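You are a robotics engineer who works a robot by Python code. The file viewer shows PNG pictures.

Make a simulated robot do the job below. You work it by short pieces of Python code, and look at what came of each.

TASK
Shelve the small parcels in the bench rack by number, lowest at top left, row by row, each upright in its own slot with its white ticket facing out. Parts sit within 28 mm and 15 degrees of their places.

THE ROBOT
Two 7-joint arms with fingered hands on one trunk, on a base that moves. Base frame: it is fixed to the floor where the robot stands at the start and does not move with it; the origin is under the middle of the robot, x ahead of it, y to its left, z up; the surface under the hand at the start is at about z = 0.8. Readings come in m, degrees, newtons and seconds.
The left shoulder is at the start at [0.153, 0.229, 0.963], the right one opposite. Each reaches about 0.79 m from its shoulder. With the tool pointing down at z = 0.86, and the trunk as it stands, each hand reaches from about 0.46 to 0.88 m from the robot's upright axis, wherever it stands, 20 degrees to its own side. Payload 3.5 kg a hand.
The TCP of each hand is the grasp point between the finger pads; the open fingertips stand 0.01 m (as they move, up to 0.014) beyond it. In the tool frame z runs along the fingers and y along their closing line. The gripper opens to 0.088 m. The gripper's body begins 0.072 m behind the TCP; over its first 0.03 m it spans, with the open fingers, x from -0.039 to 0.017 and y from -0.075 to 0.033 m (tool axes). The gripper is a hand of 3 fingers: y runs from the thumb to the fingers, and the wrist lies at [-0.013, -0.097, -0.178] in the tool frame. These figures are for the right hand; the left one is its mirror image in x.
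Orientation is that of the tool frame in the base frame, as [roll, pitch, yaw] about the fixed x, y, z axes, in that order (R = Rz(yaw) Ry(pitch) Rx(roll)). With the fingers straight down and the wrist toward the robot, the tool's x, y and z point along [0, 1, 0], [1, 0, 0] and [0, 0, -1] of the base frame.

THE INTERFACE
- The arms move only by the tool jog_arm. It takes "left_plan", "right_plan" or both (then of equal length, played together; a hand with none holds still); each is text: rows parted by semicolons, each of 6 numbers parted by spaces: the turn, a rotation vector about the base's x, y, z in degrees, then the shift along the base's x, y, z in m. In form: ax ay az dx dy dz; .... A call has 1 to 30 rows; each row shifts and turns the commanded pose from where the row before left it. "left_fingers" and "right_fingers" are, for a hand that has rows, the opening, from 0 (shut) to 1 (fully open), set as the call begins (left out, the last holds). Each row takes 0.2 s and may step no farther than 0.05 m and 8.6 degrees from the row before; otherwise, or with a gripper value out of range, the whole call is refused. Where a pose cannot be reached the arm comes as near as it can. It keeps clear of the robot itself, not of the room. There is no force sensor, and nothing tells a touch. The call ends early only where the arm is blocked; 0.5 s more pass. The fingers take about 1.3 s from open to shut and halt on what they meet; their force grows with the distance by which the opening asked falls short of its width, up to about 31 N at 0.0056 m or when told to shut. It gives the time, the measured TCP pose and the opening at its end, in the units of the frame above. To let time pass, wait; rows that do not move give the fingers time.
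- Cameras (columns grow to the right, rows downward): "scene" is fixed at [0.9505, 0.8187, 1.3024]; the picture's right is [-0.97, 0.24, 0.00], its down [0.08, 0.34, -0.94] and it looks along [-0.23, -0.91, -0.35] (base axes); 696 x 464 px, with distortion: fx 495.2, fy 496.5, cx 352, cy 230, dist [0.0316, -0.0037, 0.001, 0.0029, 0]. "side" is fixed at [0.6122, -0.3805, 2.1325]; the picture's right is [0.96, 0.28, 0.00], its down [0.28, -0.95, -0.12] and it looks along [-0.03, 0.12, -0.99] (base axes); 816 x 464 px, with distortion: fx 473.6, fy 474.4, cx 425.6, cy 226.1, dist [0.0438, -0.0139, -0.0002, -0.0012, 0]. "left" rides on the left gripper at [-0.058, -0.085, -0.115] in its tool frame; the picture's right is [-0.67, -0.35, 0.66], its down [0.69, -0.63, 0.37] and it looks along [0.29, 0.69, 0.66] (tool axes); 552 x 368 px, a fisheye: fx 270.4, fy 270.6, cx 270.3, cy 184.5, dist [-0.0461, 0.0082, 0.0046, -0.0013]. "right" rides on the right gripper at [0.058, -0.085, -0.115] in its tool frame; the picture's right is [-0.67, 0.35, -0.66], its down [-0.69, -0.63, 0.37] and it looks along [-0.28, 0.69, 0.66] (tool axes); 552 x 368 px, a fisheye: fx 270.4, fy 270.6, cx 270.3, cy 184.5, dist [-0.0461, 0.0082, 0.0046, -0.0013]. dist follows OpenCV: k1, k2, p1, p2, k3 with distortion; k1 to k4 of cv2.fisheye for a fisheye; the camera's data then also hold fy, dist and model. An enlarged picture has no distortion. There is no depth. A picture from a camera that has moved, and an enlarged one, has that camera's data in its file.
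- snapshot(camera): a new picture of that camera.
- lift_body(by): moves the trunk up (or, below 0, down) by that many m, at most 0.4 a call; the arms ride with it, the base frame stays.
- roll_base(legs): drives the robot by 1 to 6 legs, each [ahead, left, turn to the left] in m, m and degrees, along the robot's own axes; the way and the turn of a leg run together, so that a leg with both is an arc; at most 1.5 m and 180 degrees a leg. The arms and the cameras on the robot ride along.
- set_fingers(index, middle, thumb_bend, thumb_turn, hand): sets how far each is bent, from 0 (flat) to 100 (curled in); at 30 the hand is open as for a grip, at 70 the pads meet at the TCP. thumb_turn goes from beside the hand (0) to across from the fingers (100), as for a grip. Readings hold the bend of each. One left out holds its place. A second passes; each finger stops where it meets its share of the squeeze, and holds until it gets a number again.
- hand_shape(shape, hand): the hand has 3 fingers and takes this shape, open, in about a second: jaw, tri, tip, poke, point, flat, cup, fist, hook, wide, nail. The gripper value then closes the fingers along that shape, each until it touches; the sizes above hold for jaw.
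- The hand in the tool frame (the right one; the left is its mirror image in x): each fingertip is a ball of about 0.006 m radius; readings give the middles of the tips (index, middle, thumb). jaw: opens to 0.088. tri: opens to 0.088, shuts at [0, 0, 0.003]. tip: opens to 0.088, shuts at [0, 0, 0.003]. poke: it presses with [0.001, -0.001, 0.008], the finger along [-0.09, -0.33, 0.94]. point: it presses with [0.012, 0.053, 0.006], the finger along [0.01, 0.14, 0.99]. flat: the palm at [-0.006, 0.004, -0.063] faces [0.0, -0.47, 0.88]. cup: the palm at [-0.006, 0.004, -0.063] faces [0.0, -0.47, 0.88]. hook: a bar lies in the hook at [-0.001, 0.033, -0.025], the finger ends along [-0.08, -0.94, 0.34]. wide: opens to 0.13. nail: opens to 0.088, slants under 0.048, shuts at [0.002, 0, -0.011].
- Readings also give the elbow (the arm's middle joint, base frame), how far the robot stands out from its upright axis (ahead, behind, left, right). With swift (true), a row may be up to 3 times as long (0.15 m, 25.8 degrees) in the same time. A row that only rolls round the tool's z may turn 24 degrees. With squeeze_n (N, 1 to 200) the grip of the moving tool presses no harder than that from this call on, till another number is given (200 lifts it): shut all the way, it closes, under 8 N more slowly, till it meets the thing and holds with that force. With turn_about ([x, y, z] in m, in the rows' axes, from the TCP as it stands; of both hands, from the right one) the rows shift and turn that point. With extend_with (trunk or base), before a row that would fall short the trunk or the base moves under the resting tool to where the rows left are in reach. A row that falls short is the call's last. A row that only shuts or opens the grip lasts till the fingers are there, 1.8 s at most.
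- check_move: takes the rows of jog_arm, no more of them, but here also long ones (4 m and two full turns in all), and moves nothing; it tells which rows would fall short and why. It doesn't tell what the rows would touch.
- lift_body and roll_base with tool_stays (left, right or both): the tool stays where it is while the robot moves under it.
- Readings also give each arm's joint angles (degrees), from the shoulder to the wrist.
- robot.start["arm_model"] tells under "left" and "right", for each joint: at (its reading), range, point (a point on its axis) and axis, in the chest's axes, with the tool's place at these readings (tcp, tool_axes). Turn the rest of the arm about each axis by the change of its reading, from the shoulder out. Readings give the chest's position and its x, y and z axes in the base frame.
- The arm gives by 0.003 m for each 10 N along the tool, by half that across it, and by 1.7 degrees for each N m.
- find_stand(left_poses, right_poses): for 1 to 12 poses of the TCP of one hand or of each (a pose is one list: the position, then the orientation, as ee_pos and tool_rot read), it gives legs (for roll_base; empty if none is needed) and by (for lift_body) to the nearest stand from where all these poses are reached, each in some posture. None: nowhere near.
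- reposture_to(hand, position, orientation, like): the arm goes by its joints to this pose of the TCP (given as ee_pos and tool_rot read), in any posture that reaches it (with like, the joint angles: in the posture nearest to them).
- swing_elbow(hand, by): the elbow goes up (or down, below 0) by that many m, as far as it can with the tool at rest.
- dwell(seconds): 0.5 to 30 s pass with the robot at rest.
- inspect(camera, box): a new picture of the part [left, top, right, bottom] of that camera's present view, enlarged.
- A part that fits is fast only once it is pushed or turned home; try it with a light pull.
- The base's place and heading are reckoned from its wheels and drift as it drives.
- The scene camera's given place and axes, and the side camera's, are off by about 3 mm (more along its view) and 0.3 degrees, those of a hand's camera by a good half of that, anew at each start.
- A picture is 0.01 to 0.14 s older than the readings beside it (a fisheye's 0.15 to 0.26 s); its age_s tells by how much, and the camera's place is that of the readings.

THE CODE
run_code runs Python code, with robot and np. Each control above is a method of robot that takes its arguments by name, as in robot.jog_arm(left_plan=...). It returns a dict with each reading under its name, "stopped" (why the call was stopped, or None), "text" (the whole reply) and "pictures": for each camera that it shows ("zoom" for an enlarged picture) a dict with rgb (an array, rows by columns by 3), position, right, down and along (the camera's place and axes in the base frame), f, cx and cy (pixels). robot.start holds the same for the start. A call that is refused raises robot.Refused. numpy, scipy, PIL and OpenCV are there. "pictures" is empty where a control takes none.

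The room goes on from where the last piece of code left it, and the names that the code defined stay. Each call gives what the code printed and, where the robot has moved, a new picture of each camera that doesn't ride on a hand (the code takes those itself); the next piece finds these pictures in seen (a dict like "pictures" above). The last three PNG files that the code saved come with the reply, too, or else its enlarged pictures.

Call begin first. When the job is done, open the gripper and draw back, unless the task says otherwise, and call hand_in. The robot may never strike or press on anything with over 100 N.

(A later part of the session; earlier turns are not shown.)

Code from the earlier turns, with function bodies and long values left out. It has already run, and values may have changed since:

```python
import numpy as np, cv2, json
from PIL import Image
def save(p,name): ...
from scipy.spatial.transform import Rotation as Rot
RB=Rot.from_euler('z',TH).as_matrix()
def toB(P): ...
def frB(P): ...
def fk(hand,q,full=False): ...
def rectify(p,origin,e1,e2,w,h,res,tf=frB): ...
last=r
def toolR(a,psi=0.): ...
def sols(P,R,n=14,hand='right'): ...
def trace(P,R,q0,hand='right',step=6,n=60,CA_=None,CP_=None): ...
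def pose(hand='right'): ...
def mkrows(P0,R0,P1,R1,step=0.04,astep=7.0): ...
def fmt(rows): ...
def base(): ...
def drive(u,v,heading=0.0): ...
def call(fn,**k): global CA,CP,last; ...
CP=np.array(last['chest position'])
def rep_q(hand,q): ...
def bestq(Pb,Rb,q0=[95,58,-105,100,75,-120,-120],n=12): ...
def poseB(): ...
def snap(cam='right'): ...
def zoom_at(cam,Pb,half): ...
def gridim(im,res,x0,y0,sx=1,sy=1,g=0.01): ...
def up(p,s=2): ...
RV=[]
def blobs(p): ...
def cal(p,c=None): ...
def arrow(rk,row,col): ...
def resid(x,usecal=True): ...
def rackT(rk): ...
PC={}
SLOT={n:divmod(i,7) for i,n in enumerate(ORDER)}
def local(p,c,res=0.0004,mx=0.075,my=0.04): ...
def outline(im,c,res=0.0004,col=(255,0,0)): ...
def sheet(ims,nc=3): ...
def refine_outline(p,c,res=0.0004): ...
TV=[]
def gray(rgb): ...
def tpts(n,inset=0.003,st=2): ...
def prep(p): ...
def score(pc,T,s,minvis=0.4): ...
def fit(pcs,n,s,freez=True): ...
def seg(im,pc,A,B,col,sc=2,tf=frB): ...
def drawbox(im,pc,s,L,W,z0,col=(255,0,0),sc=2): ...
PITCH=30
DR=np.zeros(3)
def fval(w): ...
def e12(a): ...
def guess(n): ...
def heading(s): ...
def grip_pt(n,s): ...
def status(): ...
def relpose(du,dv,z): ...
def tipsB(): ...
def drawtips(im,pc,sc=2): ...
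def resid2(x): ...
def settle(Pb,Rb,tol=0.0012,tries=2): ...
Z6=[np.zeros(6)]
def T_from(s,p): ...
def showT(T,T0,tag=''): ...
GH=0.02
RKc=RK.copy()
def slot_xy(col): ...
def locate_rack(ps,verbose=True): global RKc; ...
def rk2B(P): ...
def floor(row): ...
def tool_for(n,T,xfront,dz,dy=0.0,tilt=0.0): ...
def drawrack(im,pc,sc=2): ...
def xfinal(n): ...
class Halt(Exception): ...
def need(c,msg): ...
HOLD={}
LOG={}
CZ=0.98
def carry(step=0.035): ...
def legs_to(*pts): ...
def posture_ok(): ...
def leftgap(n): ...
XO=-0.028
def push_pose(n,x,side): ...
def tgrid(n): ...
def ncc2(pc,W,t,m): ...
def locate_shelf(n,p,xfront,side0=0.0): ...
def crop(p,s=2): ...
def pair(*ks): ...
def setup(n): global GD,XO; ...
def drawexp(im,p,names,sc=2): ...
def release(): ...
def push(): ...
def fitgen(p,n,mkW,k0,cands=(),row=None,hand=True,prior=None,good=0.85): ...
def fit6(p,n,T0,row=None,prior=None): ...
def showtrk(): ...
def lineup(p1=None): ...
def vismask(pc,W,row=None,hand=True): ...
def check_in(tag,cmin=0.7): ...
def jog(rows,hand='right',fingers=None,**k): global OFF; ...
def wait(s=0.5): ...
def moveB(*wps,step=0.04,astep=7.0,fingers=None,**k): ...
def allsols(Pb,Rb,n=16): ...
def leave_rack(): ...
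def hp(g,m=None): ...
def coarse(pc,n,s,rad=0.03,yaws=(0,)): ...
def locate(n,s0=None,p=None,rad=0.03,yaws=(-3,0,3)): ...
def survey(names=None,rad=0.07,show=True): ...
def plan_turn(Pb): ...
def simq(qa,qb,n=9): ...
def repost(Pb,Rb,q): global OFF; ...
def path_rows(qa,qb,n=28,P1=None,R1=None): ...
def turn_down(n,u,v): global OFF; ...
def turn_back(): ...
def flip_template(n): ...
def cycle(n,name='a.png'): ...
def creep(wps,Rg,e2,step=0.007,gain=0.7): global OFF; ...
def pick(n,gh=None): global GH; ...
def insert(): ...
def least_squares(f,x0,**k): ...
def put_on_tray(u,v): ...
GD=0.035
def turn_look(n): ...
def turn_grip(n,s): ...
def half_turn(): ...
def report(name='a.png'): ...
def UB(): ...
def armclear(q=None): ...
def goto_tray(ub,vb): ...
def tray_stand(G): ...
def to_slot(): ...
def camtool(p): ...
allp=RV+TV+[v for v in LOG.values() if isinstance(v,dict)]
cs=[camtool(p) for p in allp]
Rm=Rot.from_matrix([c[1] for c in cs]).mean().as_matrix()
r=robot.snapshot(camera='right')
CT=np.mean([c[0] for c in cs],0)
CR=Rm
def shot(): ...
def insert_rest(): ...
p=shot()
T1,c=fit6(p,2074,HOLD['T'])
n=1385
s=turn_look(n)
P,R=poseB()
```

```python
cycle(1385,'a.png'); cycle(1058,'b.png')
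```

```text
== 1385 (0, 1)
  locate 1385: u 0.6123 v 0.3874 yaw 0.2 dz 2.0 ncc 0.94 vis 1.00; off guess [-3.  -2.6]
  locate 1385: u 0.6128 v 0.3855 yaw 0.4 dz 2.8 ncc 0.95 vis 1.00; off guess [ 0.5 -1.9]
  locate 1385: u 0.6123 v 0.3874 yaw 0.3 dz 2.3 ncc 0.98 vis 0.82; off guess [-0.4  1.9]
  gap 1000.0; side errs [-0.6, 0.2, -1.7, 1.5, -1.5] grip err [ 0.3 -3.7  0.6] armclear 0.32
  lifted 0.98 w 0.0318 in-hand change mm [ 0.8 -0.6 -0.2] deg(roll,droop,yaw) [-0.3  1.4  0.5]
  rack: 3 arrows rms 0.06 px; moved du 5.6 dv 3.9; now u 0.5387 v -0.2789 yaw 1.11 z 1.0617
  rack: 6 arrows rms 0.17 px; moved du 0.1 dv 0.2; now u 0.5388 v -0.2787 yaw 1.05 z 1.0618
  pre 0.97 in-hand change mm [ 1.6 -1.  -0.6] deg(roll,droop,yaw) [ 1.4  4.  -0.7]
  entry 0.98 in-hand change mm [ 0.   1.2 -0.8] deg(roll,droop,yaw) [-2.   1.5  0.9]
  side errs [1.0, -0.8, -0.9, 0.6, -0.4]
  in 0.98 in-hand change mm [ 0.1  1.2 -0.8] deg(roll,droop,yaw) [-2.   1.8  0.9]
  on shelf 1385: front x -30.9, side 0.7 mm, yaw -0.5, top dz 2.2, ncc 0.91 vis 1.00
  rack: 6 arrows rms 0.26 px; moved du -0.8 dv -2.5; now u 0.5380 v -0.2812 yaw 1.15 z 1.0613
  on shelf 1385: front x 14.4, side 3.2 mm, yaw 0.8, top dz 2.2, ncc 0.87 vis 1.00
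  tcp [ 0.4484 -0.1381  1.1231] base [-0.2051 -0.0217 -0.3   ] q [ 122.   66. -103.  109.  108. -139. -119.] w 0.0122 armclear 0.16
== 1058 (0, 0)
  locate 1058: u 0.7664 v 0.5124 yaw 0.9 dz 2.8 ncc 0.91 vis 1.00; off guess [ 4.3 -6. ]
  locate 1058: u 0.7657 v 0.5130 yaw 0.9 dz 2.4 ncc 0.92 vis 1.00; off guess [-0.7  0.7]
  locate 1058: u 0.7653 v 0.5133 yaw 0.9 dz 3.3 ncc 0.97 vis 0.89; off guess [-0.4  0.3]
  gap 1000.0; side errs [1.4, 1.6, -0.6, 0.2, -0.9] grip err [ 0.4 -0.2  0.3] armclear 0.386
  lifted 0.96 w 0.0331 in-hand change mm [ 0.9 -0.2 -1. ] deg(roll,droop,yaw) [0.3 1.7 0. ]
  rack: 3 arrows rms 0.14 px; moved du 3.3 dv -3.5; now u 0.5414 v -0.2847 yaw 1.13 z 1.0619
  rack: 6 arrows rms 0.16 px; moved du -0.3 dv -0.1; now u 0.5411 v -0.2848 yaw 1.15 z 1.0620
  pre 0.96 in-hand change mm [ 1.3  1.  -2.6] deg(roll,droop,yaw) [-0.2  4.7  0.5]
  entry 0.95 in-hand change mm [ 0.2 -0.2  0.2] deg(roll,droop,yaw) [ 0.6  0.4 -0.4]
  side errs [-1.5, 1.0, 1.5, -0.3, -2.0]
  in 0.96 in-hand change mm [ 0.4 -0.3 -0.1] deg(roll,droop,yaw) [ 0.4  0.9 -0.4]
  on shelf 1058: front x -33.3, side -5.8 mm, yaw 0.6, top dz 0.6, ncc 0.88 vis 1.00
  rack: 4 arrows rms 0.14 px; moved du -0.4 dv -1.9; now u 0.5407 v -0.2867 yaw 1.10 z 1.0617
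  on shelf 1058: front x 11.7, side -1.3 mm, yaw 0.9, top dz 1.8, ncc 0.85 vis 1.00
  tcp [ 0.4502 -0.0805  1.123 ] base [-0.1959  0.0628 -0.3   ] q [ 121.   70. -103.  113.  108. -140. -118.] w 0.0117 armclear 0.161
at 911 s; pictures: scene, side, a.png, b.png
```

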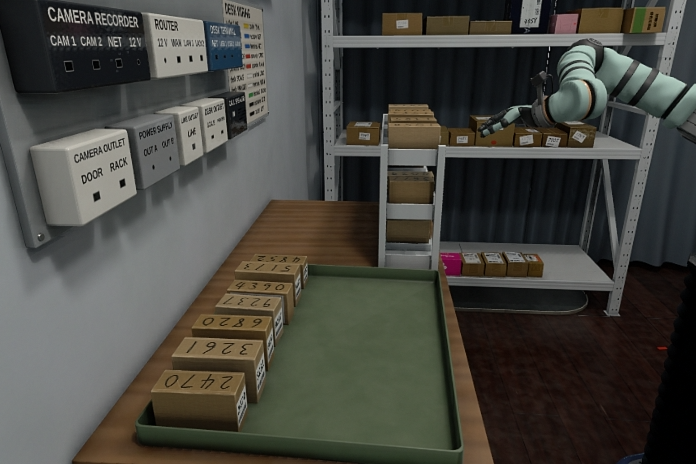

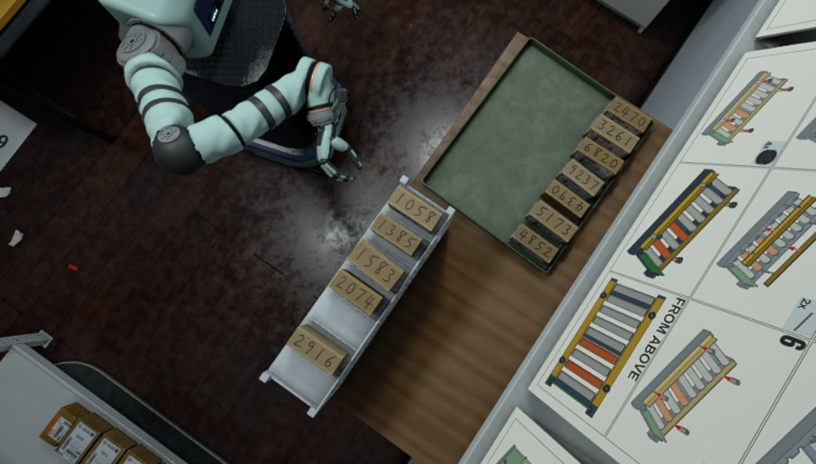

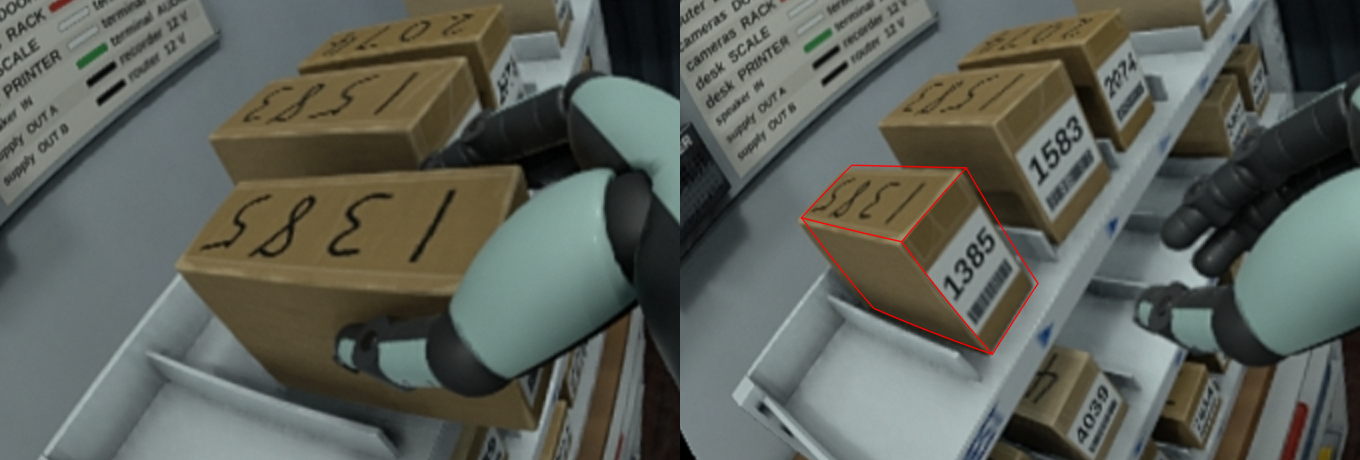

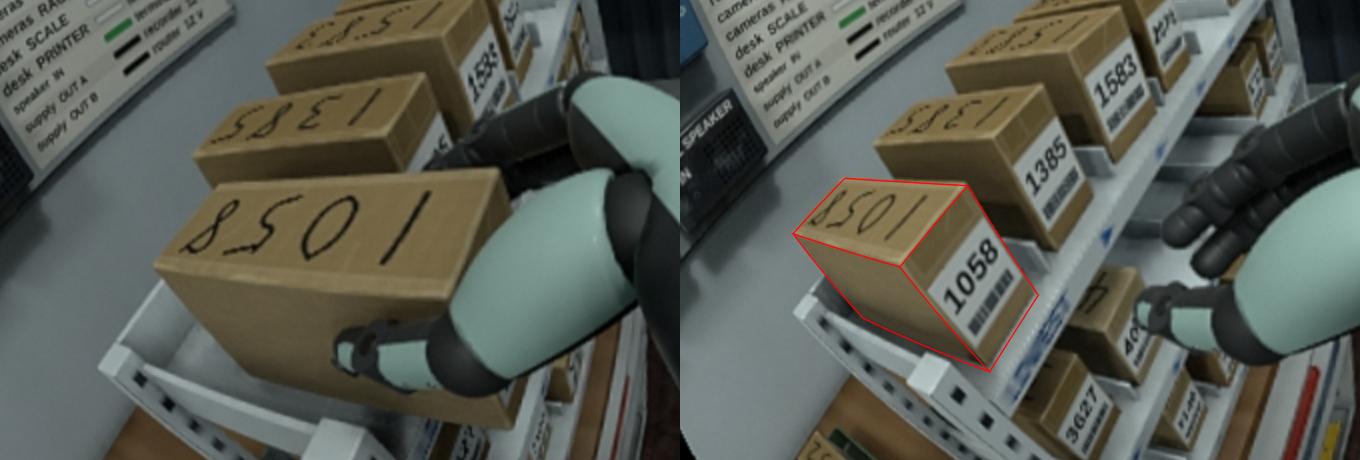

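```python
survey(show=False)
za=zoom_at('scene',(0.72,0.045,0.82),39); zb=zoom_at('side',(0.8,0.06,0.83),45)
res=0.0004
im=gridim(rectify(za,(0.92,0.043,0.88),(-1,0,0),(0,0,-1),1000,240,res),res,0.92,0.88,-1,-1)
im2=gridim(rectify(zb,(0.6,0.14,0.83),(1,0,0),(0,-1,0),1000,330,res),res,0.6,0.14,1,-1)
Image.fromarray(np.vstack([im,im2])).save('a.png')
b=base()
for stand in [(0.11,0.57),(0.11,0.5),(0.08,0.57),(0.13,0.62)]:
    sh=np.array([stand[0]+DR[0]-b[0],stand[1]+DR[1]-b[1],0]); CP_=CP.copy(); CP=CP+frB(sh)
    for Pb in [(0.775,0.07,0.96),(0.865,0.07,0.85),(0.865,0.07,0.98)]:
        t=trace(frB(Pb),RB@toolR(30),[78,79,-115,73,36,-59,-141],step=12,n=5)
        print(stand,Pb,[(int(x[0][2]),int(x[2]),armclear(x[0])) for x in t[::2]])
    CP=CP_
```

```text
(0.11, 0.57) (0.775, 0.07, 0.96) [(-140, 6, 0.079), (-122, 21, 0.076), (-105, 20, 0.075), (-87, 19, 0.074)]
(0.11, 0.57) (0.865, 0.07, 0.85) [(-143, 3, 0.109), (-125, 21, 0.109), (-105, 25, 0.101), (-86, 18, 0.091)]
(0.11, 0.57) (0.865, 0.07, 0.98) [(-142, 4, 0.107), (-123, 12, 0.092), (-104, 7, 0.082), (-86, 3, 0.076)]
(0.11, 0.5) (0.775, 0.07, 0.96) [(-139, 7, 0.043), (-121, 25, 0.036), (-103, 27, 0.033), (-85, 24, 0.031)]
(0.11, 0.5) (0.865, 0.07, 0.85) [(-141, 5, 0.104), (-123, 23, 0.078), (-104, 28, 0.059), (-84, 21, 0.047)]
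(0.11, 0.5) (0.865, 0.07, 0.98) [(-139, 7, 0.076), (-121, 18, 0.056), (-102, 13, 0.041), (-83, 9, 0.032)]
(0.08, 0.57) (0.775, 0.07, 0.96) [(-141, 5, 0.091), (-123, 20, 0.086), (-105, 17, 0.084), (-87, 15, 0.082)]
(0.08, 0.57) (0.865, 0.07, 0.85) [(-144, 2, 0.109), (-125, 21, 0.109), (-105, 19, 0.109), (-86, 11, 0.105)]
(0.08, 0.57) (0.865, 0.07, 0.98) [(-143, 3, 0.109), (-124, 8, 0.106), (-104, 3, 0.094)]
(0.13, 0.62) (0.775, 0.07, 0.96) [(-140, 6, 0.099), (-123, 18, 0.099), (-106, 19, 0.099), (-89, 19, 0.099)]
(0.13, 0.62) (0.865, 0.07, 0.85) [(-144, 2, 0.109), (-126, 20, 0.109), (-106, 27, 0.109), (-87, 20, 0.109)]
(0.13, 0.62) (0.865, 0.07, 0.98) [(-143, 3, 0.109), (-124, 9, 0.109), (-106, 5, 0.105), (-87, 1, 0.1)]
at 911 s; pictures: a.png
```

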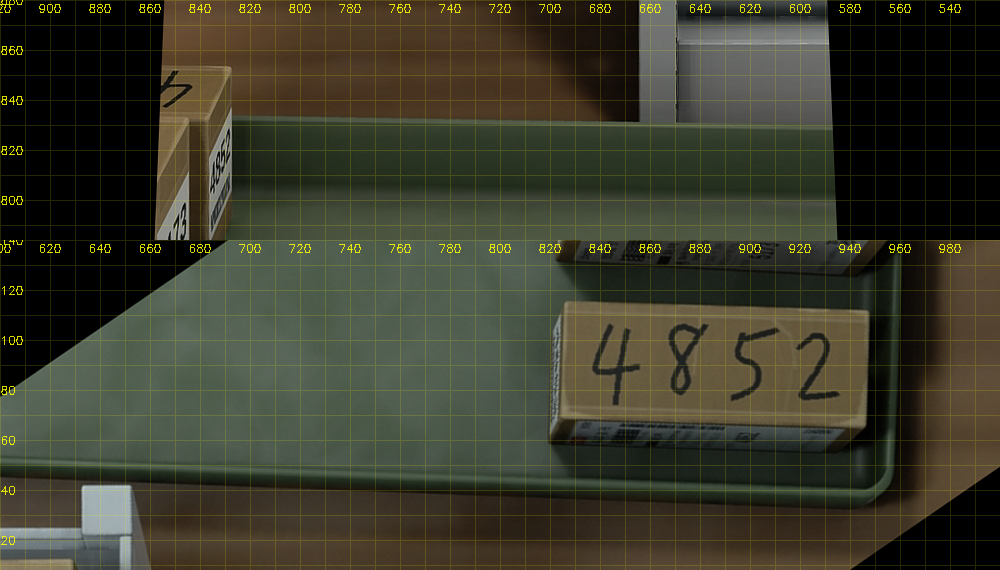

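```python
def tray_stand(G):
    ub=min(G[0]-0.72,0.12+DR[0]); k=G[0]-DR[0]; vb=max(G[1]+0.17,DR[1]+(0.27 if k<0.65 else (0.47 if k<0.79 else 0.57))); return ub,vb
def pick(n,gh=None):
    global GH
    c=PC[n]; GH=gh or min(0.02,c['z']-0.848); back=c['u']>0.83
    leave_rack()
    moveB((relpose(0.58,-0.15,CZ),toolR(PITCH)),fingers=fval(c['W']+0.008)); posture_ok()
    if base()[1]<0.2: survey(show=False)
    s0=guess(n); G,a=grip_pt(n,s0); e1,e2=e12(a)
    goto_tray(*tray_stand(G))
    Rg=toolR(PITCH,np.degrees(a)); Pl=G-0.085*e1+[0,0,0.05]
    if back: moveB((relpose(0.65,-0.15,0.95),Rg),step=0.03)
    moveB((np.r_[Pl[:2],0.93 if back else CZ-0.02],Rg),(Pl,Rg),step=0.03); wait(); posture_ok(); need(armclear()>0.04,'arm near rack')
    s,sc,p=locate(n,rad=0.045); LOG['look']=p; need(sc>0.85 and abs(s[3]-c['z'])<0.0065,'parcel not found')
    if np.linalg.norm((s-s0)[:2])<0.022: DR[:2]+=0.8*(s-s0)[:2]
    else: survey(show=False)
    gap=leftgap(n); off=0.002 if gap<0.023 else (0.001 if gap<0.027 else 0.0)
    G,a=grip_pt(n,s); e1,e2=e12(a); Rg=toolR(PITCH,np.degrees(a))
    moveB((G-(GD+0.035)*e1+[0,0,0.012]-off*e2,Rg),step=0.02)
    er=creep([G-(GD+0.022)*e1+[0,0,0.007]-off*e2],Rg,e2,gain=0.5); wait()
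    s1,sc,p=locate(n,s,rad=0.008,yaws=(0,)); need(sc>0.85,'parcel not found')
    s=(s+s1)/2 if np.linalg.norm((s-s1)[:2])<0.003 else s1
    G,a=grip_pt(n,s); e1,e2=e12(a); Rg=toolR(PITCH,np.degrees(a))
    er+=creep([G-(GD+0.012)*e1+[0,0,0.004]-off*e2,G-(GD-0.005)*e1+[0,0,0.002]-off*e2,G-0.015*e1-off*e2,G-off*e2],Rg,e2,gain=0.45); wait()
    s2,sc,p=locate(n,s,rad=0.008,yaws=(0,)); LOG['grip']=p; need(sc>0.85 and np.linalg.norm((s2-s)[:2])<0.006,'parcel shifted')
    print('  gap %.1f; side errs'%(gap*1e3),er,'grip err',np.round((p['tcp']-grip_pt(n,s2)[0])*1e3,1),'armclear',armclear(),'q',np.round(last['right_joint angles']))
    Ta=T_from(s2,p)
    jog(Z6,fingers=0.0,squeeze_n=25); wait(); need(c['W']-0.018<last['right_width']<c['W']+0.003,'grip width %s'%last['right_width'])
    Pg=poseB()[0]; fw=0.005 if c['u']<0.67 else (-0.004 if back else 0.0)
    moveB((Pg+[0,0,0.008]+fw*e1,Rg),(Pg+[0,0,0.035]+fw*e1,Rg),step=0.008); wait()
    p=shot(); T,cc=fit6(p,n,Ta); showT(T,Ta,'lifted %.2f w %.4f'%(cc,last['right_width'])); LOG['lift']=p
    rv=np.degrees(Rot.from_matrix(Ta[:3,:3].T@T[:3,:3]).as_rotvec()); need(cc>0.85 and np.abs(rv).max()<10,'bad grip')
    HOLD.update(n=n,T=T,T0=Ta,zg=Pg[2],Rg=Rg)
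    if back: moveB((np.r_[(Pg-0.07*e1)[:2],0.96],Rg),step=0.015)
    else: moveB((np.r_[(Pg+fw*e1)[:2],CZ],Rg),step=0.02)
    carry(); posture_ok()
cycle(4852,'a.png'); Image.fromarray(pair('grip','lift')).save('b.png')
```

```text
== 4852 (1, 3)
  locate 4852: u 0.8957 v 0.0698 yaw -0.7 dz 0.5 ncc 0.94 vis 1.00; off guess [8.3 3. ]
  locate 4852: u 0.8957 v 0.0697 yaw -0.9 dz 0.5 ncc 0.94 vis 1.00; off guess [-0.  -0.2]
  locate 4852: u 0.8956 v 0.0700 yaw -1.0 dz 0.8 ncc 0.97 vis 0.86; off guess [-0.2  0.3]
  gap 29.0; side errs [0.6, 0.6, 1.7, -0.8, -0.1] grip err [-0.7 -1.1 -0.6] armclear 0.108 q [  80.   78. -119.   71.   36.  -56. -140.]
  lifted 0.96 w 0.0343 in-hand change mm [ 1.2  0.6 -2.3] deg(roll,droop,yaw) [0.1 1.6 0.1]
  move error [-0.002   0.0045  0.0024] 0.54
  rack: 11 arrows rms 0.33 px; moved du 5.9 dv 1.6; now u 0.5467 v -0.2851 yaw 1.25 z 1.0620
  rack: 20 arrows rms 0.42 px; moved du 0.3 dv -0.4; now u 0.5469 v -0.2854 yaw 1.20 z 1.0616
  pre 0.95 in-hand change mm [ 2.4  1.9 -5.1] deg(roll,droop,yaw) [-0.5  8.6  0.4]
  entry 0.97 in-hand change mm [ 0.6 -0.2  1.2] deg(roll,droop,yaw) [ 0.8 -1.1  0.2]
  side errs [-1.6, 1.6, 1.5, 0.6, -1.1]
  in 1.00 in-hand change mm [ 0.3 -0.   1.1] deg(roll,droop,yaw) [ 0.6  0.1 -0.3]
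  on shelf 4852: front x -29.6, side 0.4 mm, yaw 0.4, top dz -0.3, ncc 0.97 vis 0.26
  rack: 11 arrows rms 0.38 px; moved du -0.7 dv 0.9; now u 0.5462 v -0.2846 yaw 1.13 z 1.0617
  tcp [ 0.4613 -0.2906  0.9802] base [-0.1897 -0.1506  0.3   ] q [ 106.   62. -112.  113.   90. -134. -100.] w 0.0115 armclear 0.159
at 968 s; pictures: scene, side, a.png, b.png
```

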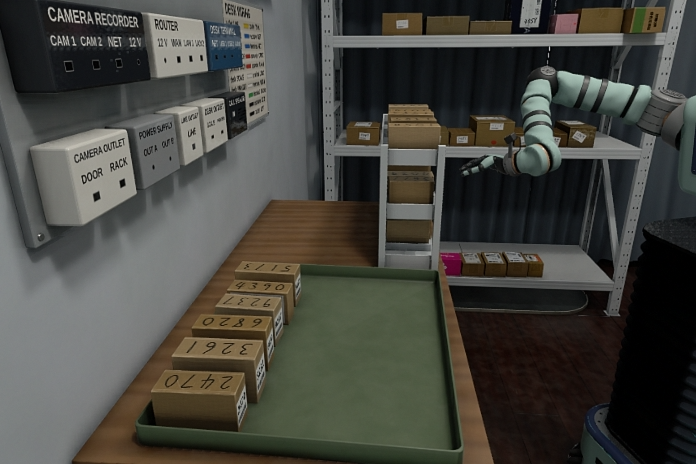

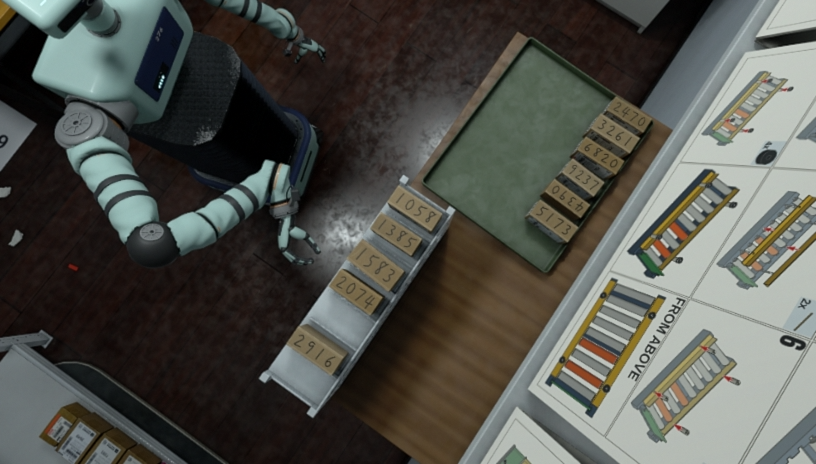

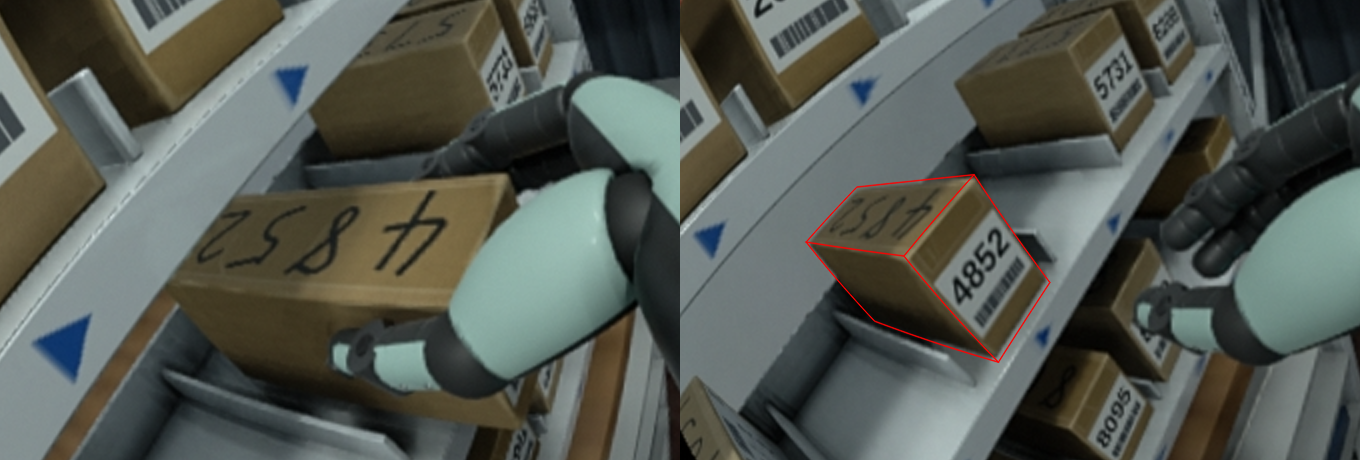

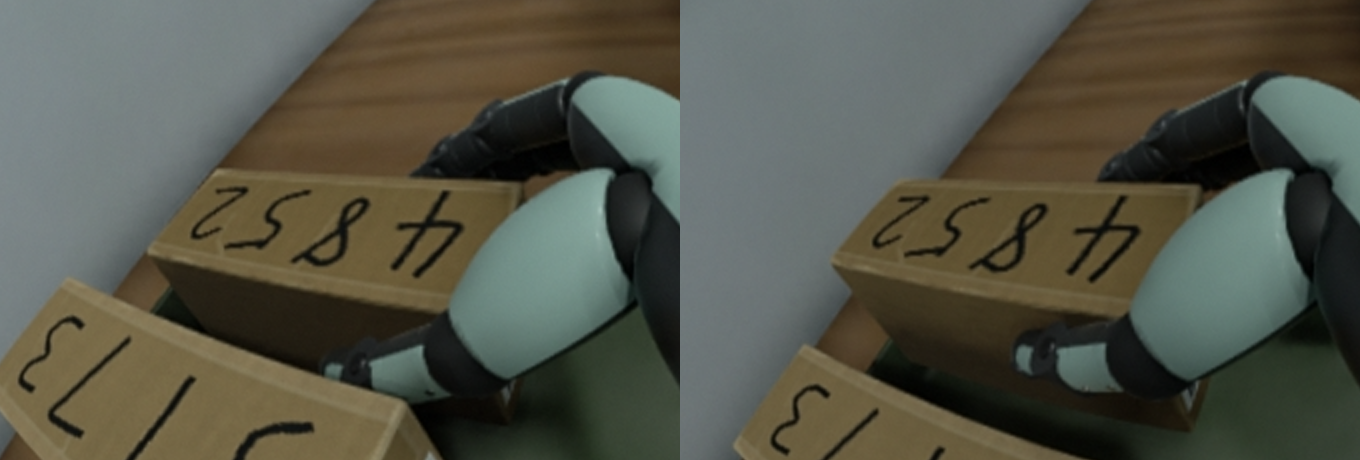

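```python
def setup(n):
    global GD,XO
    col=SLOT[n][1]; longp=PC[n]['L']>0.114
    GD=0.038 if longp else (0.031 if col in(0,6) else 0.035)
    XO=-GD+{0:-0.001,6:-0.006}.get(col,0.003 if longp else 0.005)
cycle(5173,'a.png'); Image.fromarray(pair('grip','lift')).save('b.png')
```

```text
== 5173 (1, 4)
  locate 5173: u 0.9088 v 0.1442 yaw -2.0 dz 2.5 ncc 0.94 vis 1.00; off guess [ 8.7 -0.6]
  locate 5173: u 0.9095 v 0.1430 yaw -2.1 dz 1.0 ncc 0.93 vis 1.00; off guess [ 0.7 -1.2]
  locate 5173: u 0.9091 v 0.1437 yaw -1.8 dz 1.6 ncc 0.96 vis 0.84; off guess [-0.1  0.1]
  gap 26.6; side errs [0.1, 0.9, -1.0, 0.9, -0.4] grip err [ 0.  -2.4  1.4] armclear 0.144 q [  84.   79. -118.   80.   42.  -69. -137.]
  lifted 0.96 w 0.0385 in-hand change mm [ 1.1 -0.3 -2.1] deg(roll,droop,yaw) [0.1 3.1 0.5]
  rack: 11 arrows rms 0.19 px; moved du 6.1 dv 1.3; now u 0.5523 v -0.2832 yaw 1.19 z 1.0614
  rack: 17 arrows rms 0.30 px; moved du -0.3 dv 0.1; now u 0.5521 v -0.2831 yaw 1.16 z 1.0613
  pre 0.94 in-hand change mm [ 4.1  0.4 -7. ] deg(roll,droop,yaw) [-0.6 12.7  1.2]
  entry 0.95 in-hand change mm [ 0.1  0.2 -0.1] deg(roll,droop,yaw) [0.3 0.3 0.3]
  side errs [-1.4, 1.0, 0.9, -0.6, -0.2]
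  in 0.99 in-hand change mm [0.2 0.3 0. ] deg(roll,droop,yaw) [0.2 0.5 0.2]
  on shelf 5173: front x -34.0, side 1.2 mm, yaw 0.1, top dz 1.6, ncc 0.96 vis 0.29
  rack: 9 arrows rms 0.34 px; moved du -1.0 dv -0.1; now u 0.5510 v -0.2832 yaw 1.21 z 1.0618
  tcp [ 0.466  -0.359   0.9825] base [-0.1929 -0.1954 -0.2   ] q [ 107.   65. -114.  113.   86. -129. -105.] w 0.0125 armclear 0.155
at 1026 s; pictures: scene, side, a.png, b.png
```

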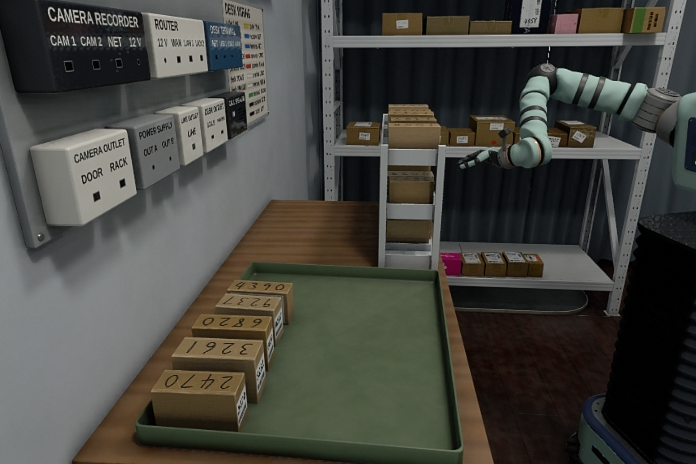

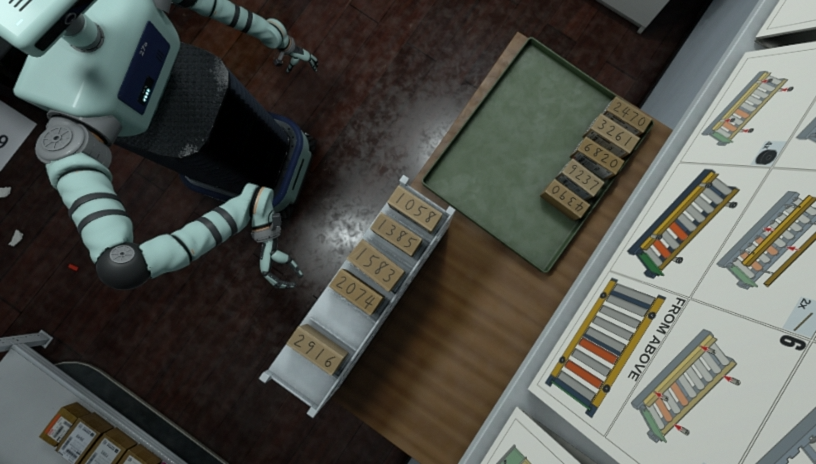

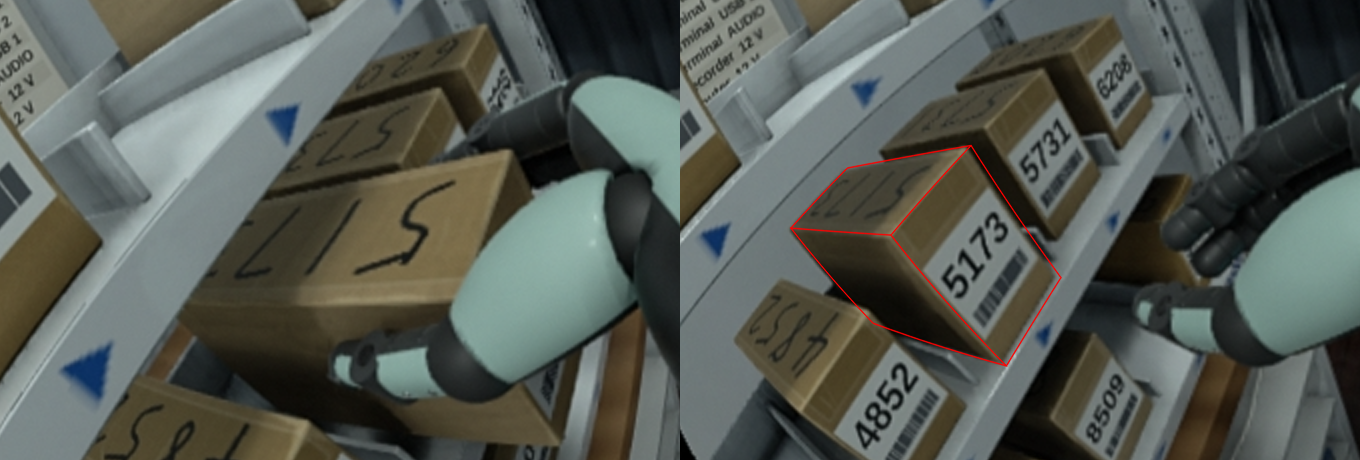

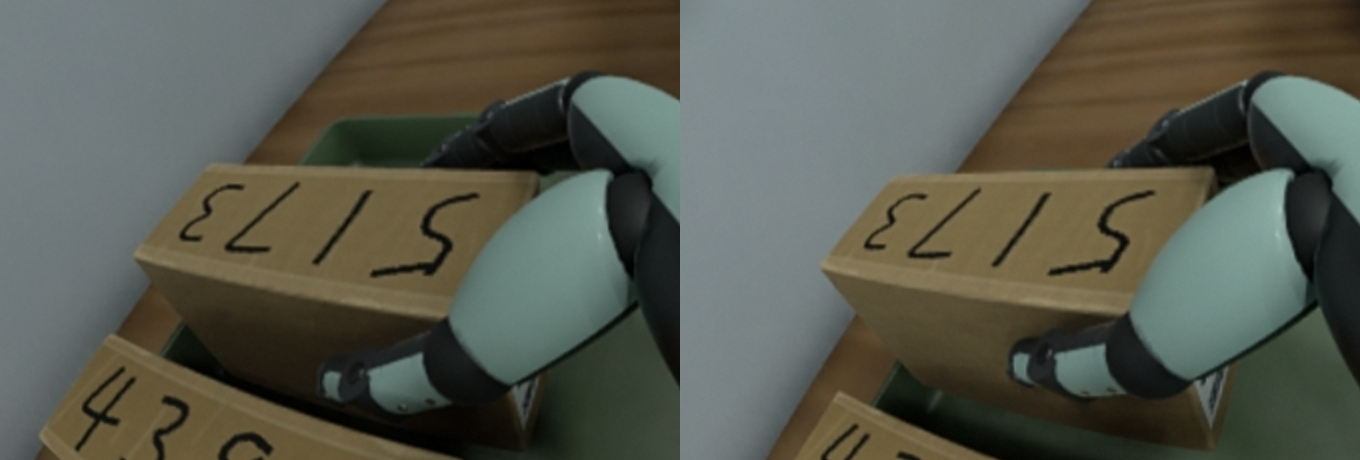

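```python
def leave_rack():
    P,R=poseB()
    if P[1]<0.03 and P[0]>RKc[0]-0.075: moveB((np.r_[RKc[0]-0.085,P[1:]],R))
n=4390; GD=0.038; pick(n); put_on_tray(0.615+DR[0],0.42+DR[1]); Image.fromarray(pair('grip','out')).save('a.png')
s=turn_look(n); turn_grip(n,s); half_turn(); turn_down(n,0.618+DR[0],0.40+DR[1]); turn_back(); flip_template(n)
Image.fromarray(pair('lift','now')).save('b.png'); print(DR)
```

```text
move error [0.0015 0.0013 0.006 ] 0.11
  locate 4390: u 0.9010 v 0.2218 yaw -2.4 dz 1.5 ncc 0.94 vis 1.00; off guess [-4.  4.]
  locate 4390: u 0.8996 v 0.2226 yaw -2.2 dz 1.3 ncc 0.93 vis 1.00; off guess [-1.5  0.8]
  locate 4390: u 0.9001 v 0.2212 yaw -2.3 dz 1.8 ncc 0.97 vis 0.82; off guess [-0.2 -1. ]
  gap 25.3; side errs [0.5, 0.6, 2.0, -1.1, 0.4] grip err [ 1.2 -1.4  0.7] armclear 0.172 q [  87.   68. -116.   81.   52.  -83. -134.]
  lifted 0.96 w 0.0322 in-hand change mm [ 0.3  0.  -0.6] deg(roll,droop,yaw) [ 0.5  1.7 -0.5]
  locate 4390: u 0.6319 v 0.4069 yaw 0.2 dz 1.5 ncc 0.95 vis 1.00; off guess [ 0.1 -1.4]
  tcp [0.5918 0.4087 0.9146] base [0.0168 0.5181 1.    ] q [  99.   59.  -93.   94.  140. -138. -146.] w 0.0569 armclear 0.228
  locate 4390: u 0.6313 v 0.4074 yaw 0.5 dz -0.4 ncc 0.97 vis 0.98; off guess [-0.7  0.5]
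  locate 4390: u 0.6313 v 0.4061 yaw 0.5 dz 1.1 ncc 0.98 vis 0.69; off guess [-0.  -1.3]
  side errs [-0.1, 0.4, -0.2, -0.4]
  locate 4390: u 0.6319 v 0.4068 yaw 0.5 dz 1.1 ncc 0.99 vis 0.45; off guess [0.6 0.7]
  tcp [0.6292 0.4056 1.0115] base [0.0168 0.5181 1.    ] q [ 111.   59.  -97.   84.  152. -148. -151.] w 0.0328 armclear 0.253
  to [ 81.  80. -60.  83. 149. -86. -26.] range [0.623  0.4041 0.9862] [0.6292 0.4097 1.02  ] tilt 25.0 clear [0.253, 0.219, 0.189, 0.167, 0.146]
  tcp [0.6301 0.4044 1.0199] base [0.0168 0.5181 1.    ] q [103.  84. -93.  85. 159. -73. -39.] w 0.0321 armclear 0.164
  tcp [0.629  0.4046 1.0199] base [0.0168 0.5181 1.    ] q [ 68.  74. -37.  85. 142. -96. -17.] w 0.0325 armclear 0.143
  tcp [0.6377 0.391  0.8646] base [0.0168 0.5181 1.    ] q [ 50.  67. -35.  81. 129. -83. -34.] w 0.0319 armclear 0.144
  tcp [0.6168 0.3974 1.0196] base [0.0168 0.5181 1.    ] q [ 65.  77. -35.  88. 142. -96. -16.] w 0.0588 armclear 0.139
  back [ 118.   65. -109.  117.  115. -133. -116.] [0.605  0.3968 0.9808] [0.6168 0.4115 1.0221]
  tcp [0.6158 0.3983 1.021 ] base [0.0168 0.5181 1.    ] q [ 119.   66. -109.  118.  116. -134. -114.] w 0.0588 armclear 0.243
[ 0.0163 -0.0113  0.    ]
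at 1107 s; pictures: scene, side, a.png, b.png
```

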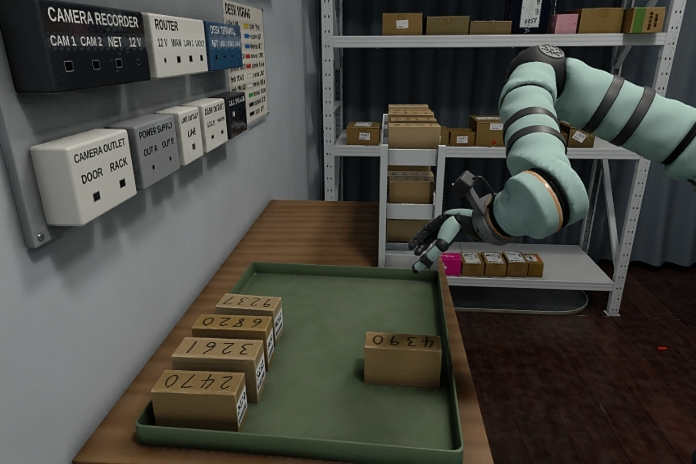

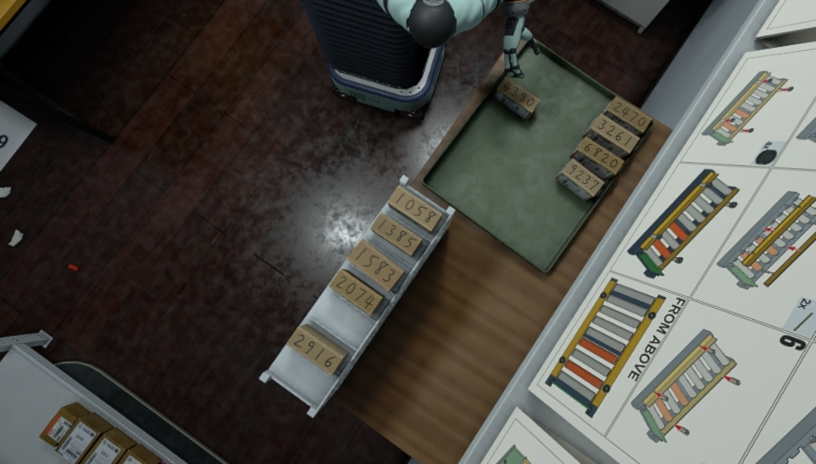

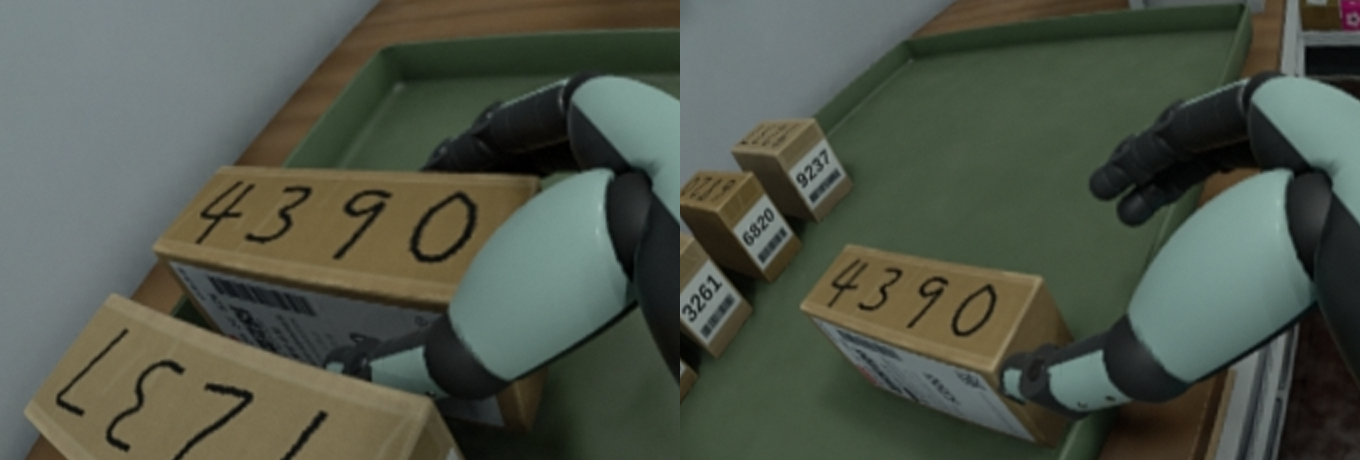

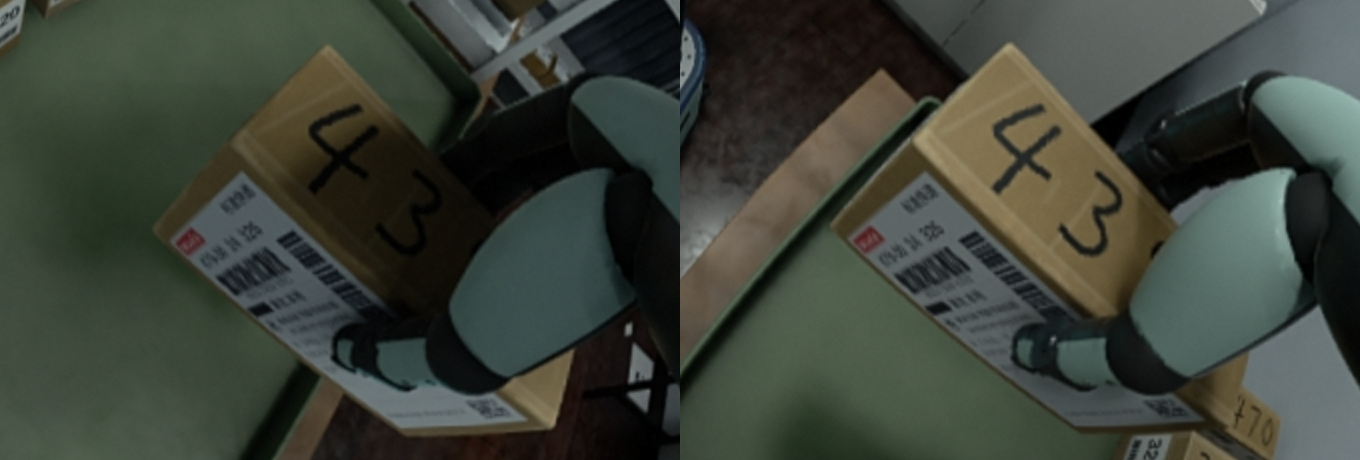

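```python
cycle(4390,'a.png'); cycle(9237,'b.png')
```

```text
== 4390 (1, 2)
  locate 4390: u 0.6293 v 0.3885 yaw -0.6 dz 1.0 ncc 0.96 vis 1.00; off guess [-5.  -0.2]
  locate 4390: u 0.6287 v 0.3890 yaw -0.6 dz 1.2 ncc 0.95 vis 1.00; off guess [-0.6  0.5]
  locate 4390: u 0.6295 v 0.3879 yaw -0.7 dz 1.1 ncc 0.98 vis 0.80; off guess [ 0.6 -0.9]
  gap 1000.0; side errs [0.1, -0.7, -1.1, -0.7, 2.6] grip err [ 0.7  1.4 -0.1] armclear 0.323 q [  91.   53. -114.   88.   70. -106. -119.]
  lifted 0.98 w 0.0333 in-hand change mm [ 0.4  2.4 -0.5] deg(roll,droop,yaw) [-0.3  1.3 -1. ]
  rack: 10 arrows rms 0.60 px; moved du -5.9 dv 0.3; now u 0.5451 v -0.2829 yaw 1.20 z 1.0630
  rack: 19 arrows rms 0.75 px; moved du 0.1 dv 0.3; now u 0.5452 v -0.2826 yaw 1.06 z 1.0622
  pre 0.98 in-hand change mm [ 1.4  2.4 -1.5] deg(roll,droop,yaw) [-0.3  3.6 -0.3]
  entry 0.98 in-hand change mm [-0.1 -0.1  0.4] deg(roll,droop,yaw) [ 0.6 -0.5 -0.3]
  side errs [-1.6, 0.0, 2.8, -0.9, -0.5]
  in 1.00 in-hand change mm [-0.2  0.1 -0.2] deg(roll,droop,yaw) [-0.2 -0.2  0.3]
  on shelf 4390: front x -34.9, side 1.4 mm, yaw 1.0, top dz -0.5, ncc 0.99 vis 0.30
  rack: 11 arrows rms 0.31 px; moved du 0.2 dv -0.1; now u 0.5455 v -0.2827 yaw 1.07 z 1.0613
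  tcp [ 0.4565 -0.2142  0.9809] base [-0.1942 -0.0799 -0.7   ] q [ 106.   60. -112.  112.   91. -134. -101.] w 0.0113 armclear 0.16
== 9237 (2, 5)
  locate 9237: u 0.8980 v 0.2886 yaw -3.7 dz 0.7 ncc 0.95 vis 1.00; off guess [-2.4 -3.3]
  locate 9237: u 0.8988 v 0.2886 yaw -3.5 dz 1.2 ncc 0.94 vis 1.00; off guess [0.8 0. ]
  locate 9237: u 0.8989 v 0.2885 yaw -3.5 dz 1.4 ncc 0.97 vis 0.84; off guess [ 0.4 -0.1]
  gap 27.7; side errs [-1.2, 1.0, -0.9, 0.2, -1.0] grip err [-0.5 -1.3 -1. ] armclear 0.211 q [  86.   61. -110.   79.   60.  -92. -133.]
  lifted 0.97 w 0.0370 in-hand change mm [ 1.4 -0.2 -1.3] deg(roll,droop,yaw) [-0.8  2.5  0.3]
  move error [ 0.0032  0.0032 -0.0027] 0.41
  rack: 9 arrows rms 0.23 px; moved du 2.5 dv -0.4; now u 0.5479 v -0.2831 yaw 0.99 z 1.0612
  rack: 14 arrows rms 0.43 px; moved du 0.3 dv -0.6; now u 0.5483 v -0.2836 yaw 1.00 z 1.0610
  pre 0.96 in-hand change mm [ 2.7  0.2 -2. ] deg(roll,droop,yaw) [-0.1  5.7  0.2]
  entry 0.97 in-hand change mm [-0.4 -0.  -0.2] deg(roll,droop,yaw) [ 0.8  0.5 -0.4]
  side errs [2.0, 0.6, 1.7, -2.0, -0.7]
  in 0.99 in-hand change mm [-0.2  0.2 -0.8] deg(roll,droop,yaw) [0.8 0.2 0.3]
  on shelf 9237: front x -30.1, side 0.6 mm, yaw 0.5, top dz 2.6, ncc 0.95 vis 0.29
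  rack: 5 arrows rms 0.25 px; moved du -1.7 dv -0.1; now u 0.5465 v -0.2838 yaw 1.09 z 1.0625
  tcp [ 0.4647 -0.4328  0.8557] base [-0.1763 -0.2964 -0.    ] q [  92.   50. -116.  101.   81. -129.  -93.] w 0.0136 armclear 0.152
at 1209 s; pictures: scene, side, a.png, b.png
```

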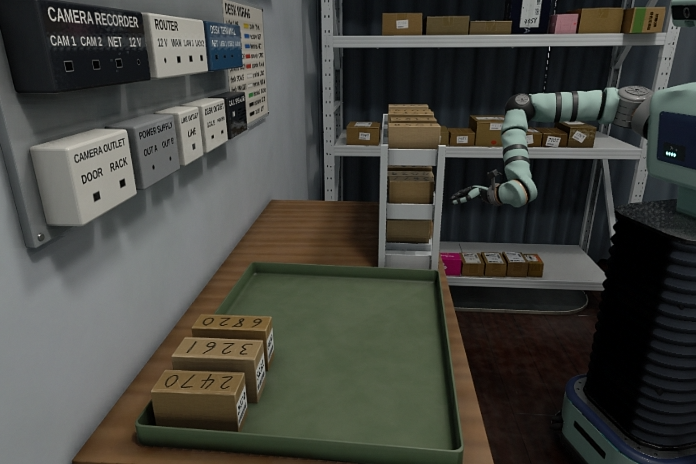

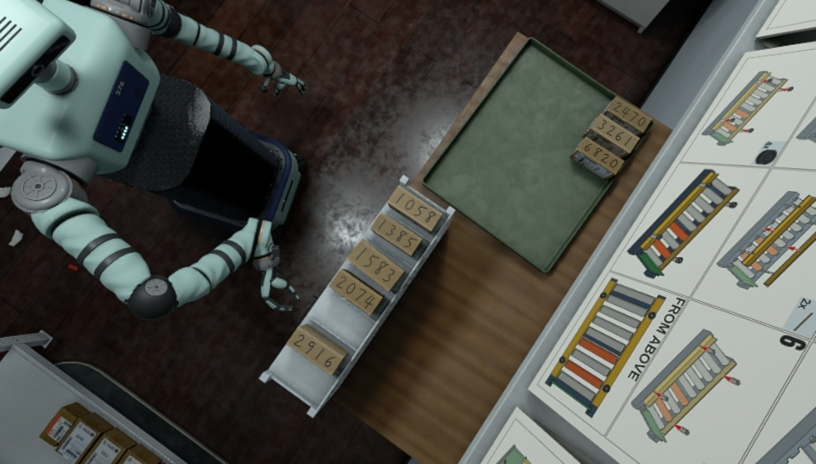

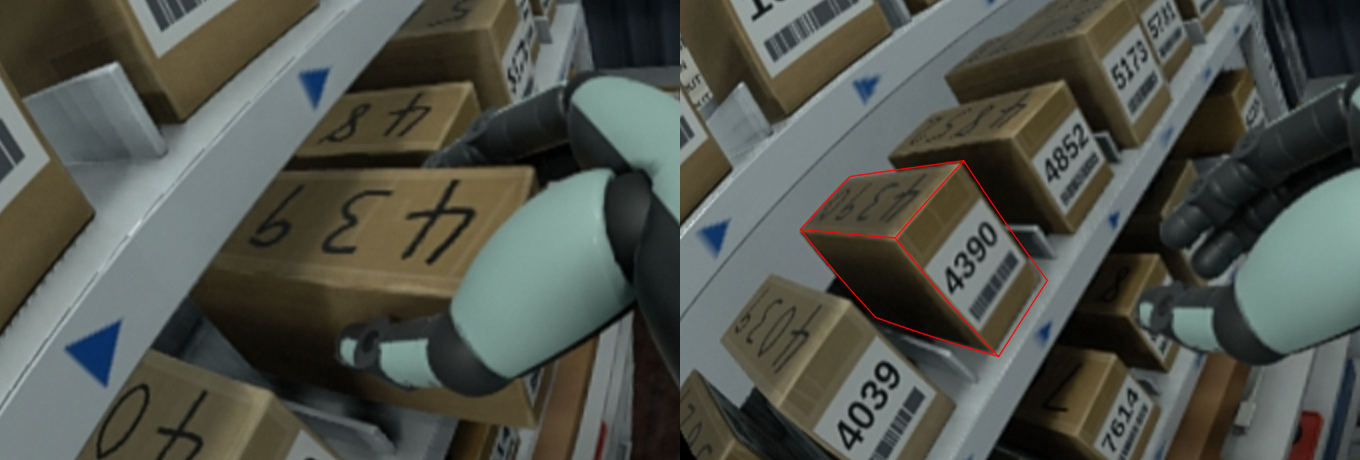

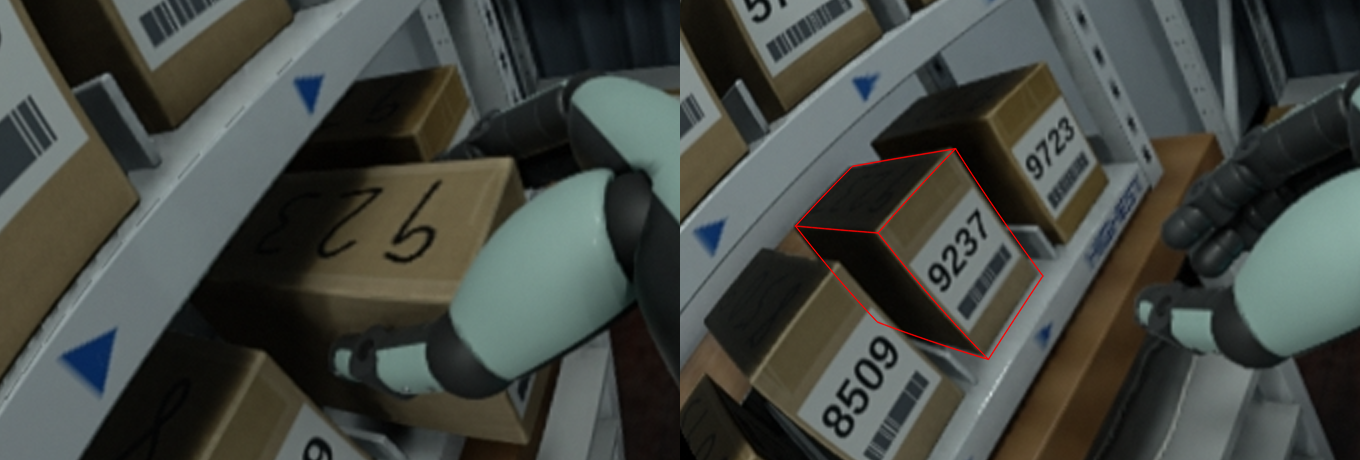

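```python
cycle(6820,'a.png'); Image.fromarray(pair('grip','out')).save('b.png')
```

```text
== 6820 (2, 0)
  move error [-0.0061 -0.0027  0.0037] 0.38
  locate 6820: u 0.9085 v 0.3607 yaw 0.6 dz 1.6 ncc 0.94 vis 1.00; off guess [ 3.4 -5.2]
  locate 6820: u 0.9076 v 0.3630 yaw 0.6 dz 2.0 ncc 0.93 vis 1.00; off guess [-0.9  2.3]
  locate 6820: u 0.9055 v 0.3622 yaw 0.6 dz 3.6 ncc 0.97 vis 0.81; off guess [-2.6  0.3]
  gap 26.7; side errs [0.7, -0.5, -0.9, -0.2, 1.0] grip err [ 1.9 -0.7  0.1] armclear 0.255 q [  87.   55. -108.   74.   61.  -93. -136.]
  lifted 0.97 w 0.0335 in-hand change mm [ 0.3 -0.9 -0.7] deg(roll,droop,yaw) [-0.5  1.3  0.8]
  rack: 10 arrows rms 0.27 px; moved du -0.1 dv -1.2; now u 0.5464 v -0.2850 yaw 0.96 z 1.0614
  rack: 17 arrows rms 0.32 px; moved du -0.0 dv -0.3; now u 0.5464 v -0.2853 yaw 0.83 z 1.0617
  pre 0.97 in-hand change mm [ 1.1 -0.7 -1.2] deg(roll,droop,yaw) [0.3 3.8 0.2]
  entry 0.97 in-hand change mm [-0.2  0.7 -0.5] deg(roll,droop,yaw) [-0.8  0.4  0.7]
  side errs [0.7, 0.8, -0.8, 0.2, 0.4]
  in 0.99 in-hand change mm [ 0.2  0.5 -0.2] deg(roll,droop,yaw) [-0.6 -0.   0.7]
  on shelf 6820: front x -36.2, side -6.8 mm, yaw 0.2, top dz 0.6, ncc 0.97 vis 0.33
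  rack: 11 arrows rms 0.28 px; moved du 0.3 dv 0.6; now u 0.5467 v -0.2847 yaw 0.99 z 1.0618
  tcp [ 0.4574 -0.0827  0.8556] base [-0.1834  0.0726 -0.4   ] q [  89.   54. -114.  105.   78. -130.  -93.] w 0.0121 armclear 0.16
at 1260 s; pictures: scene, side, a.png, b.png
```

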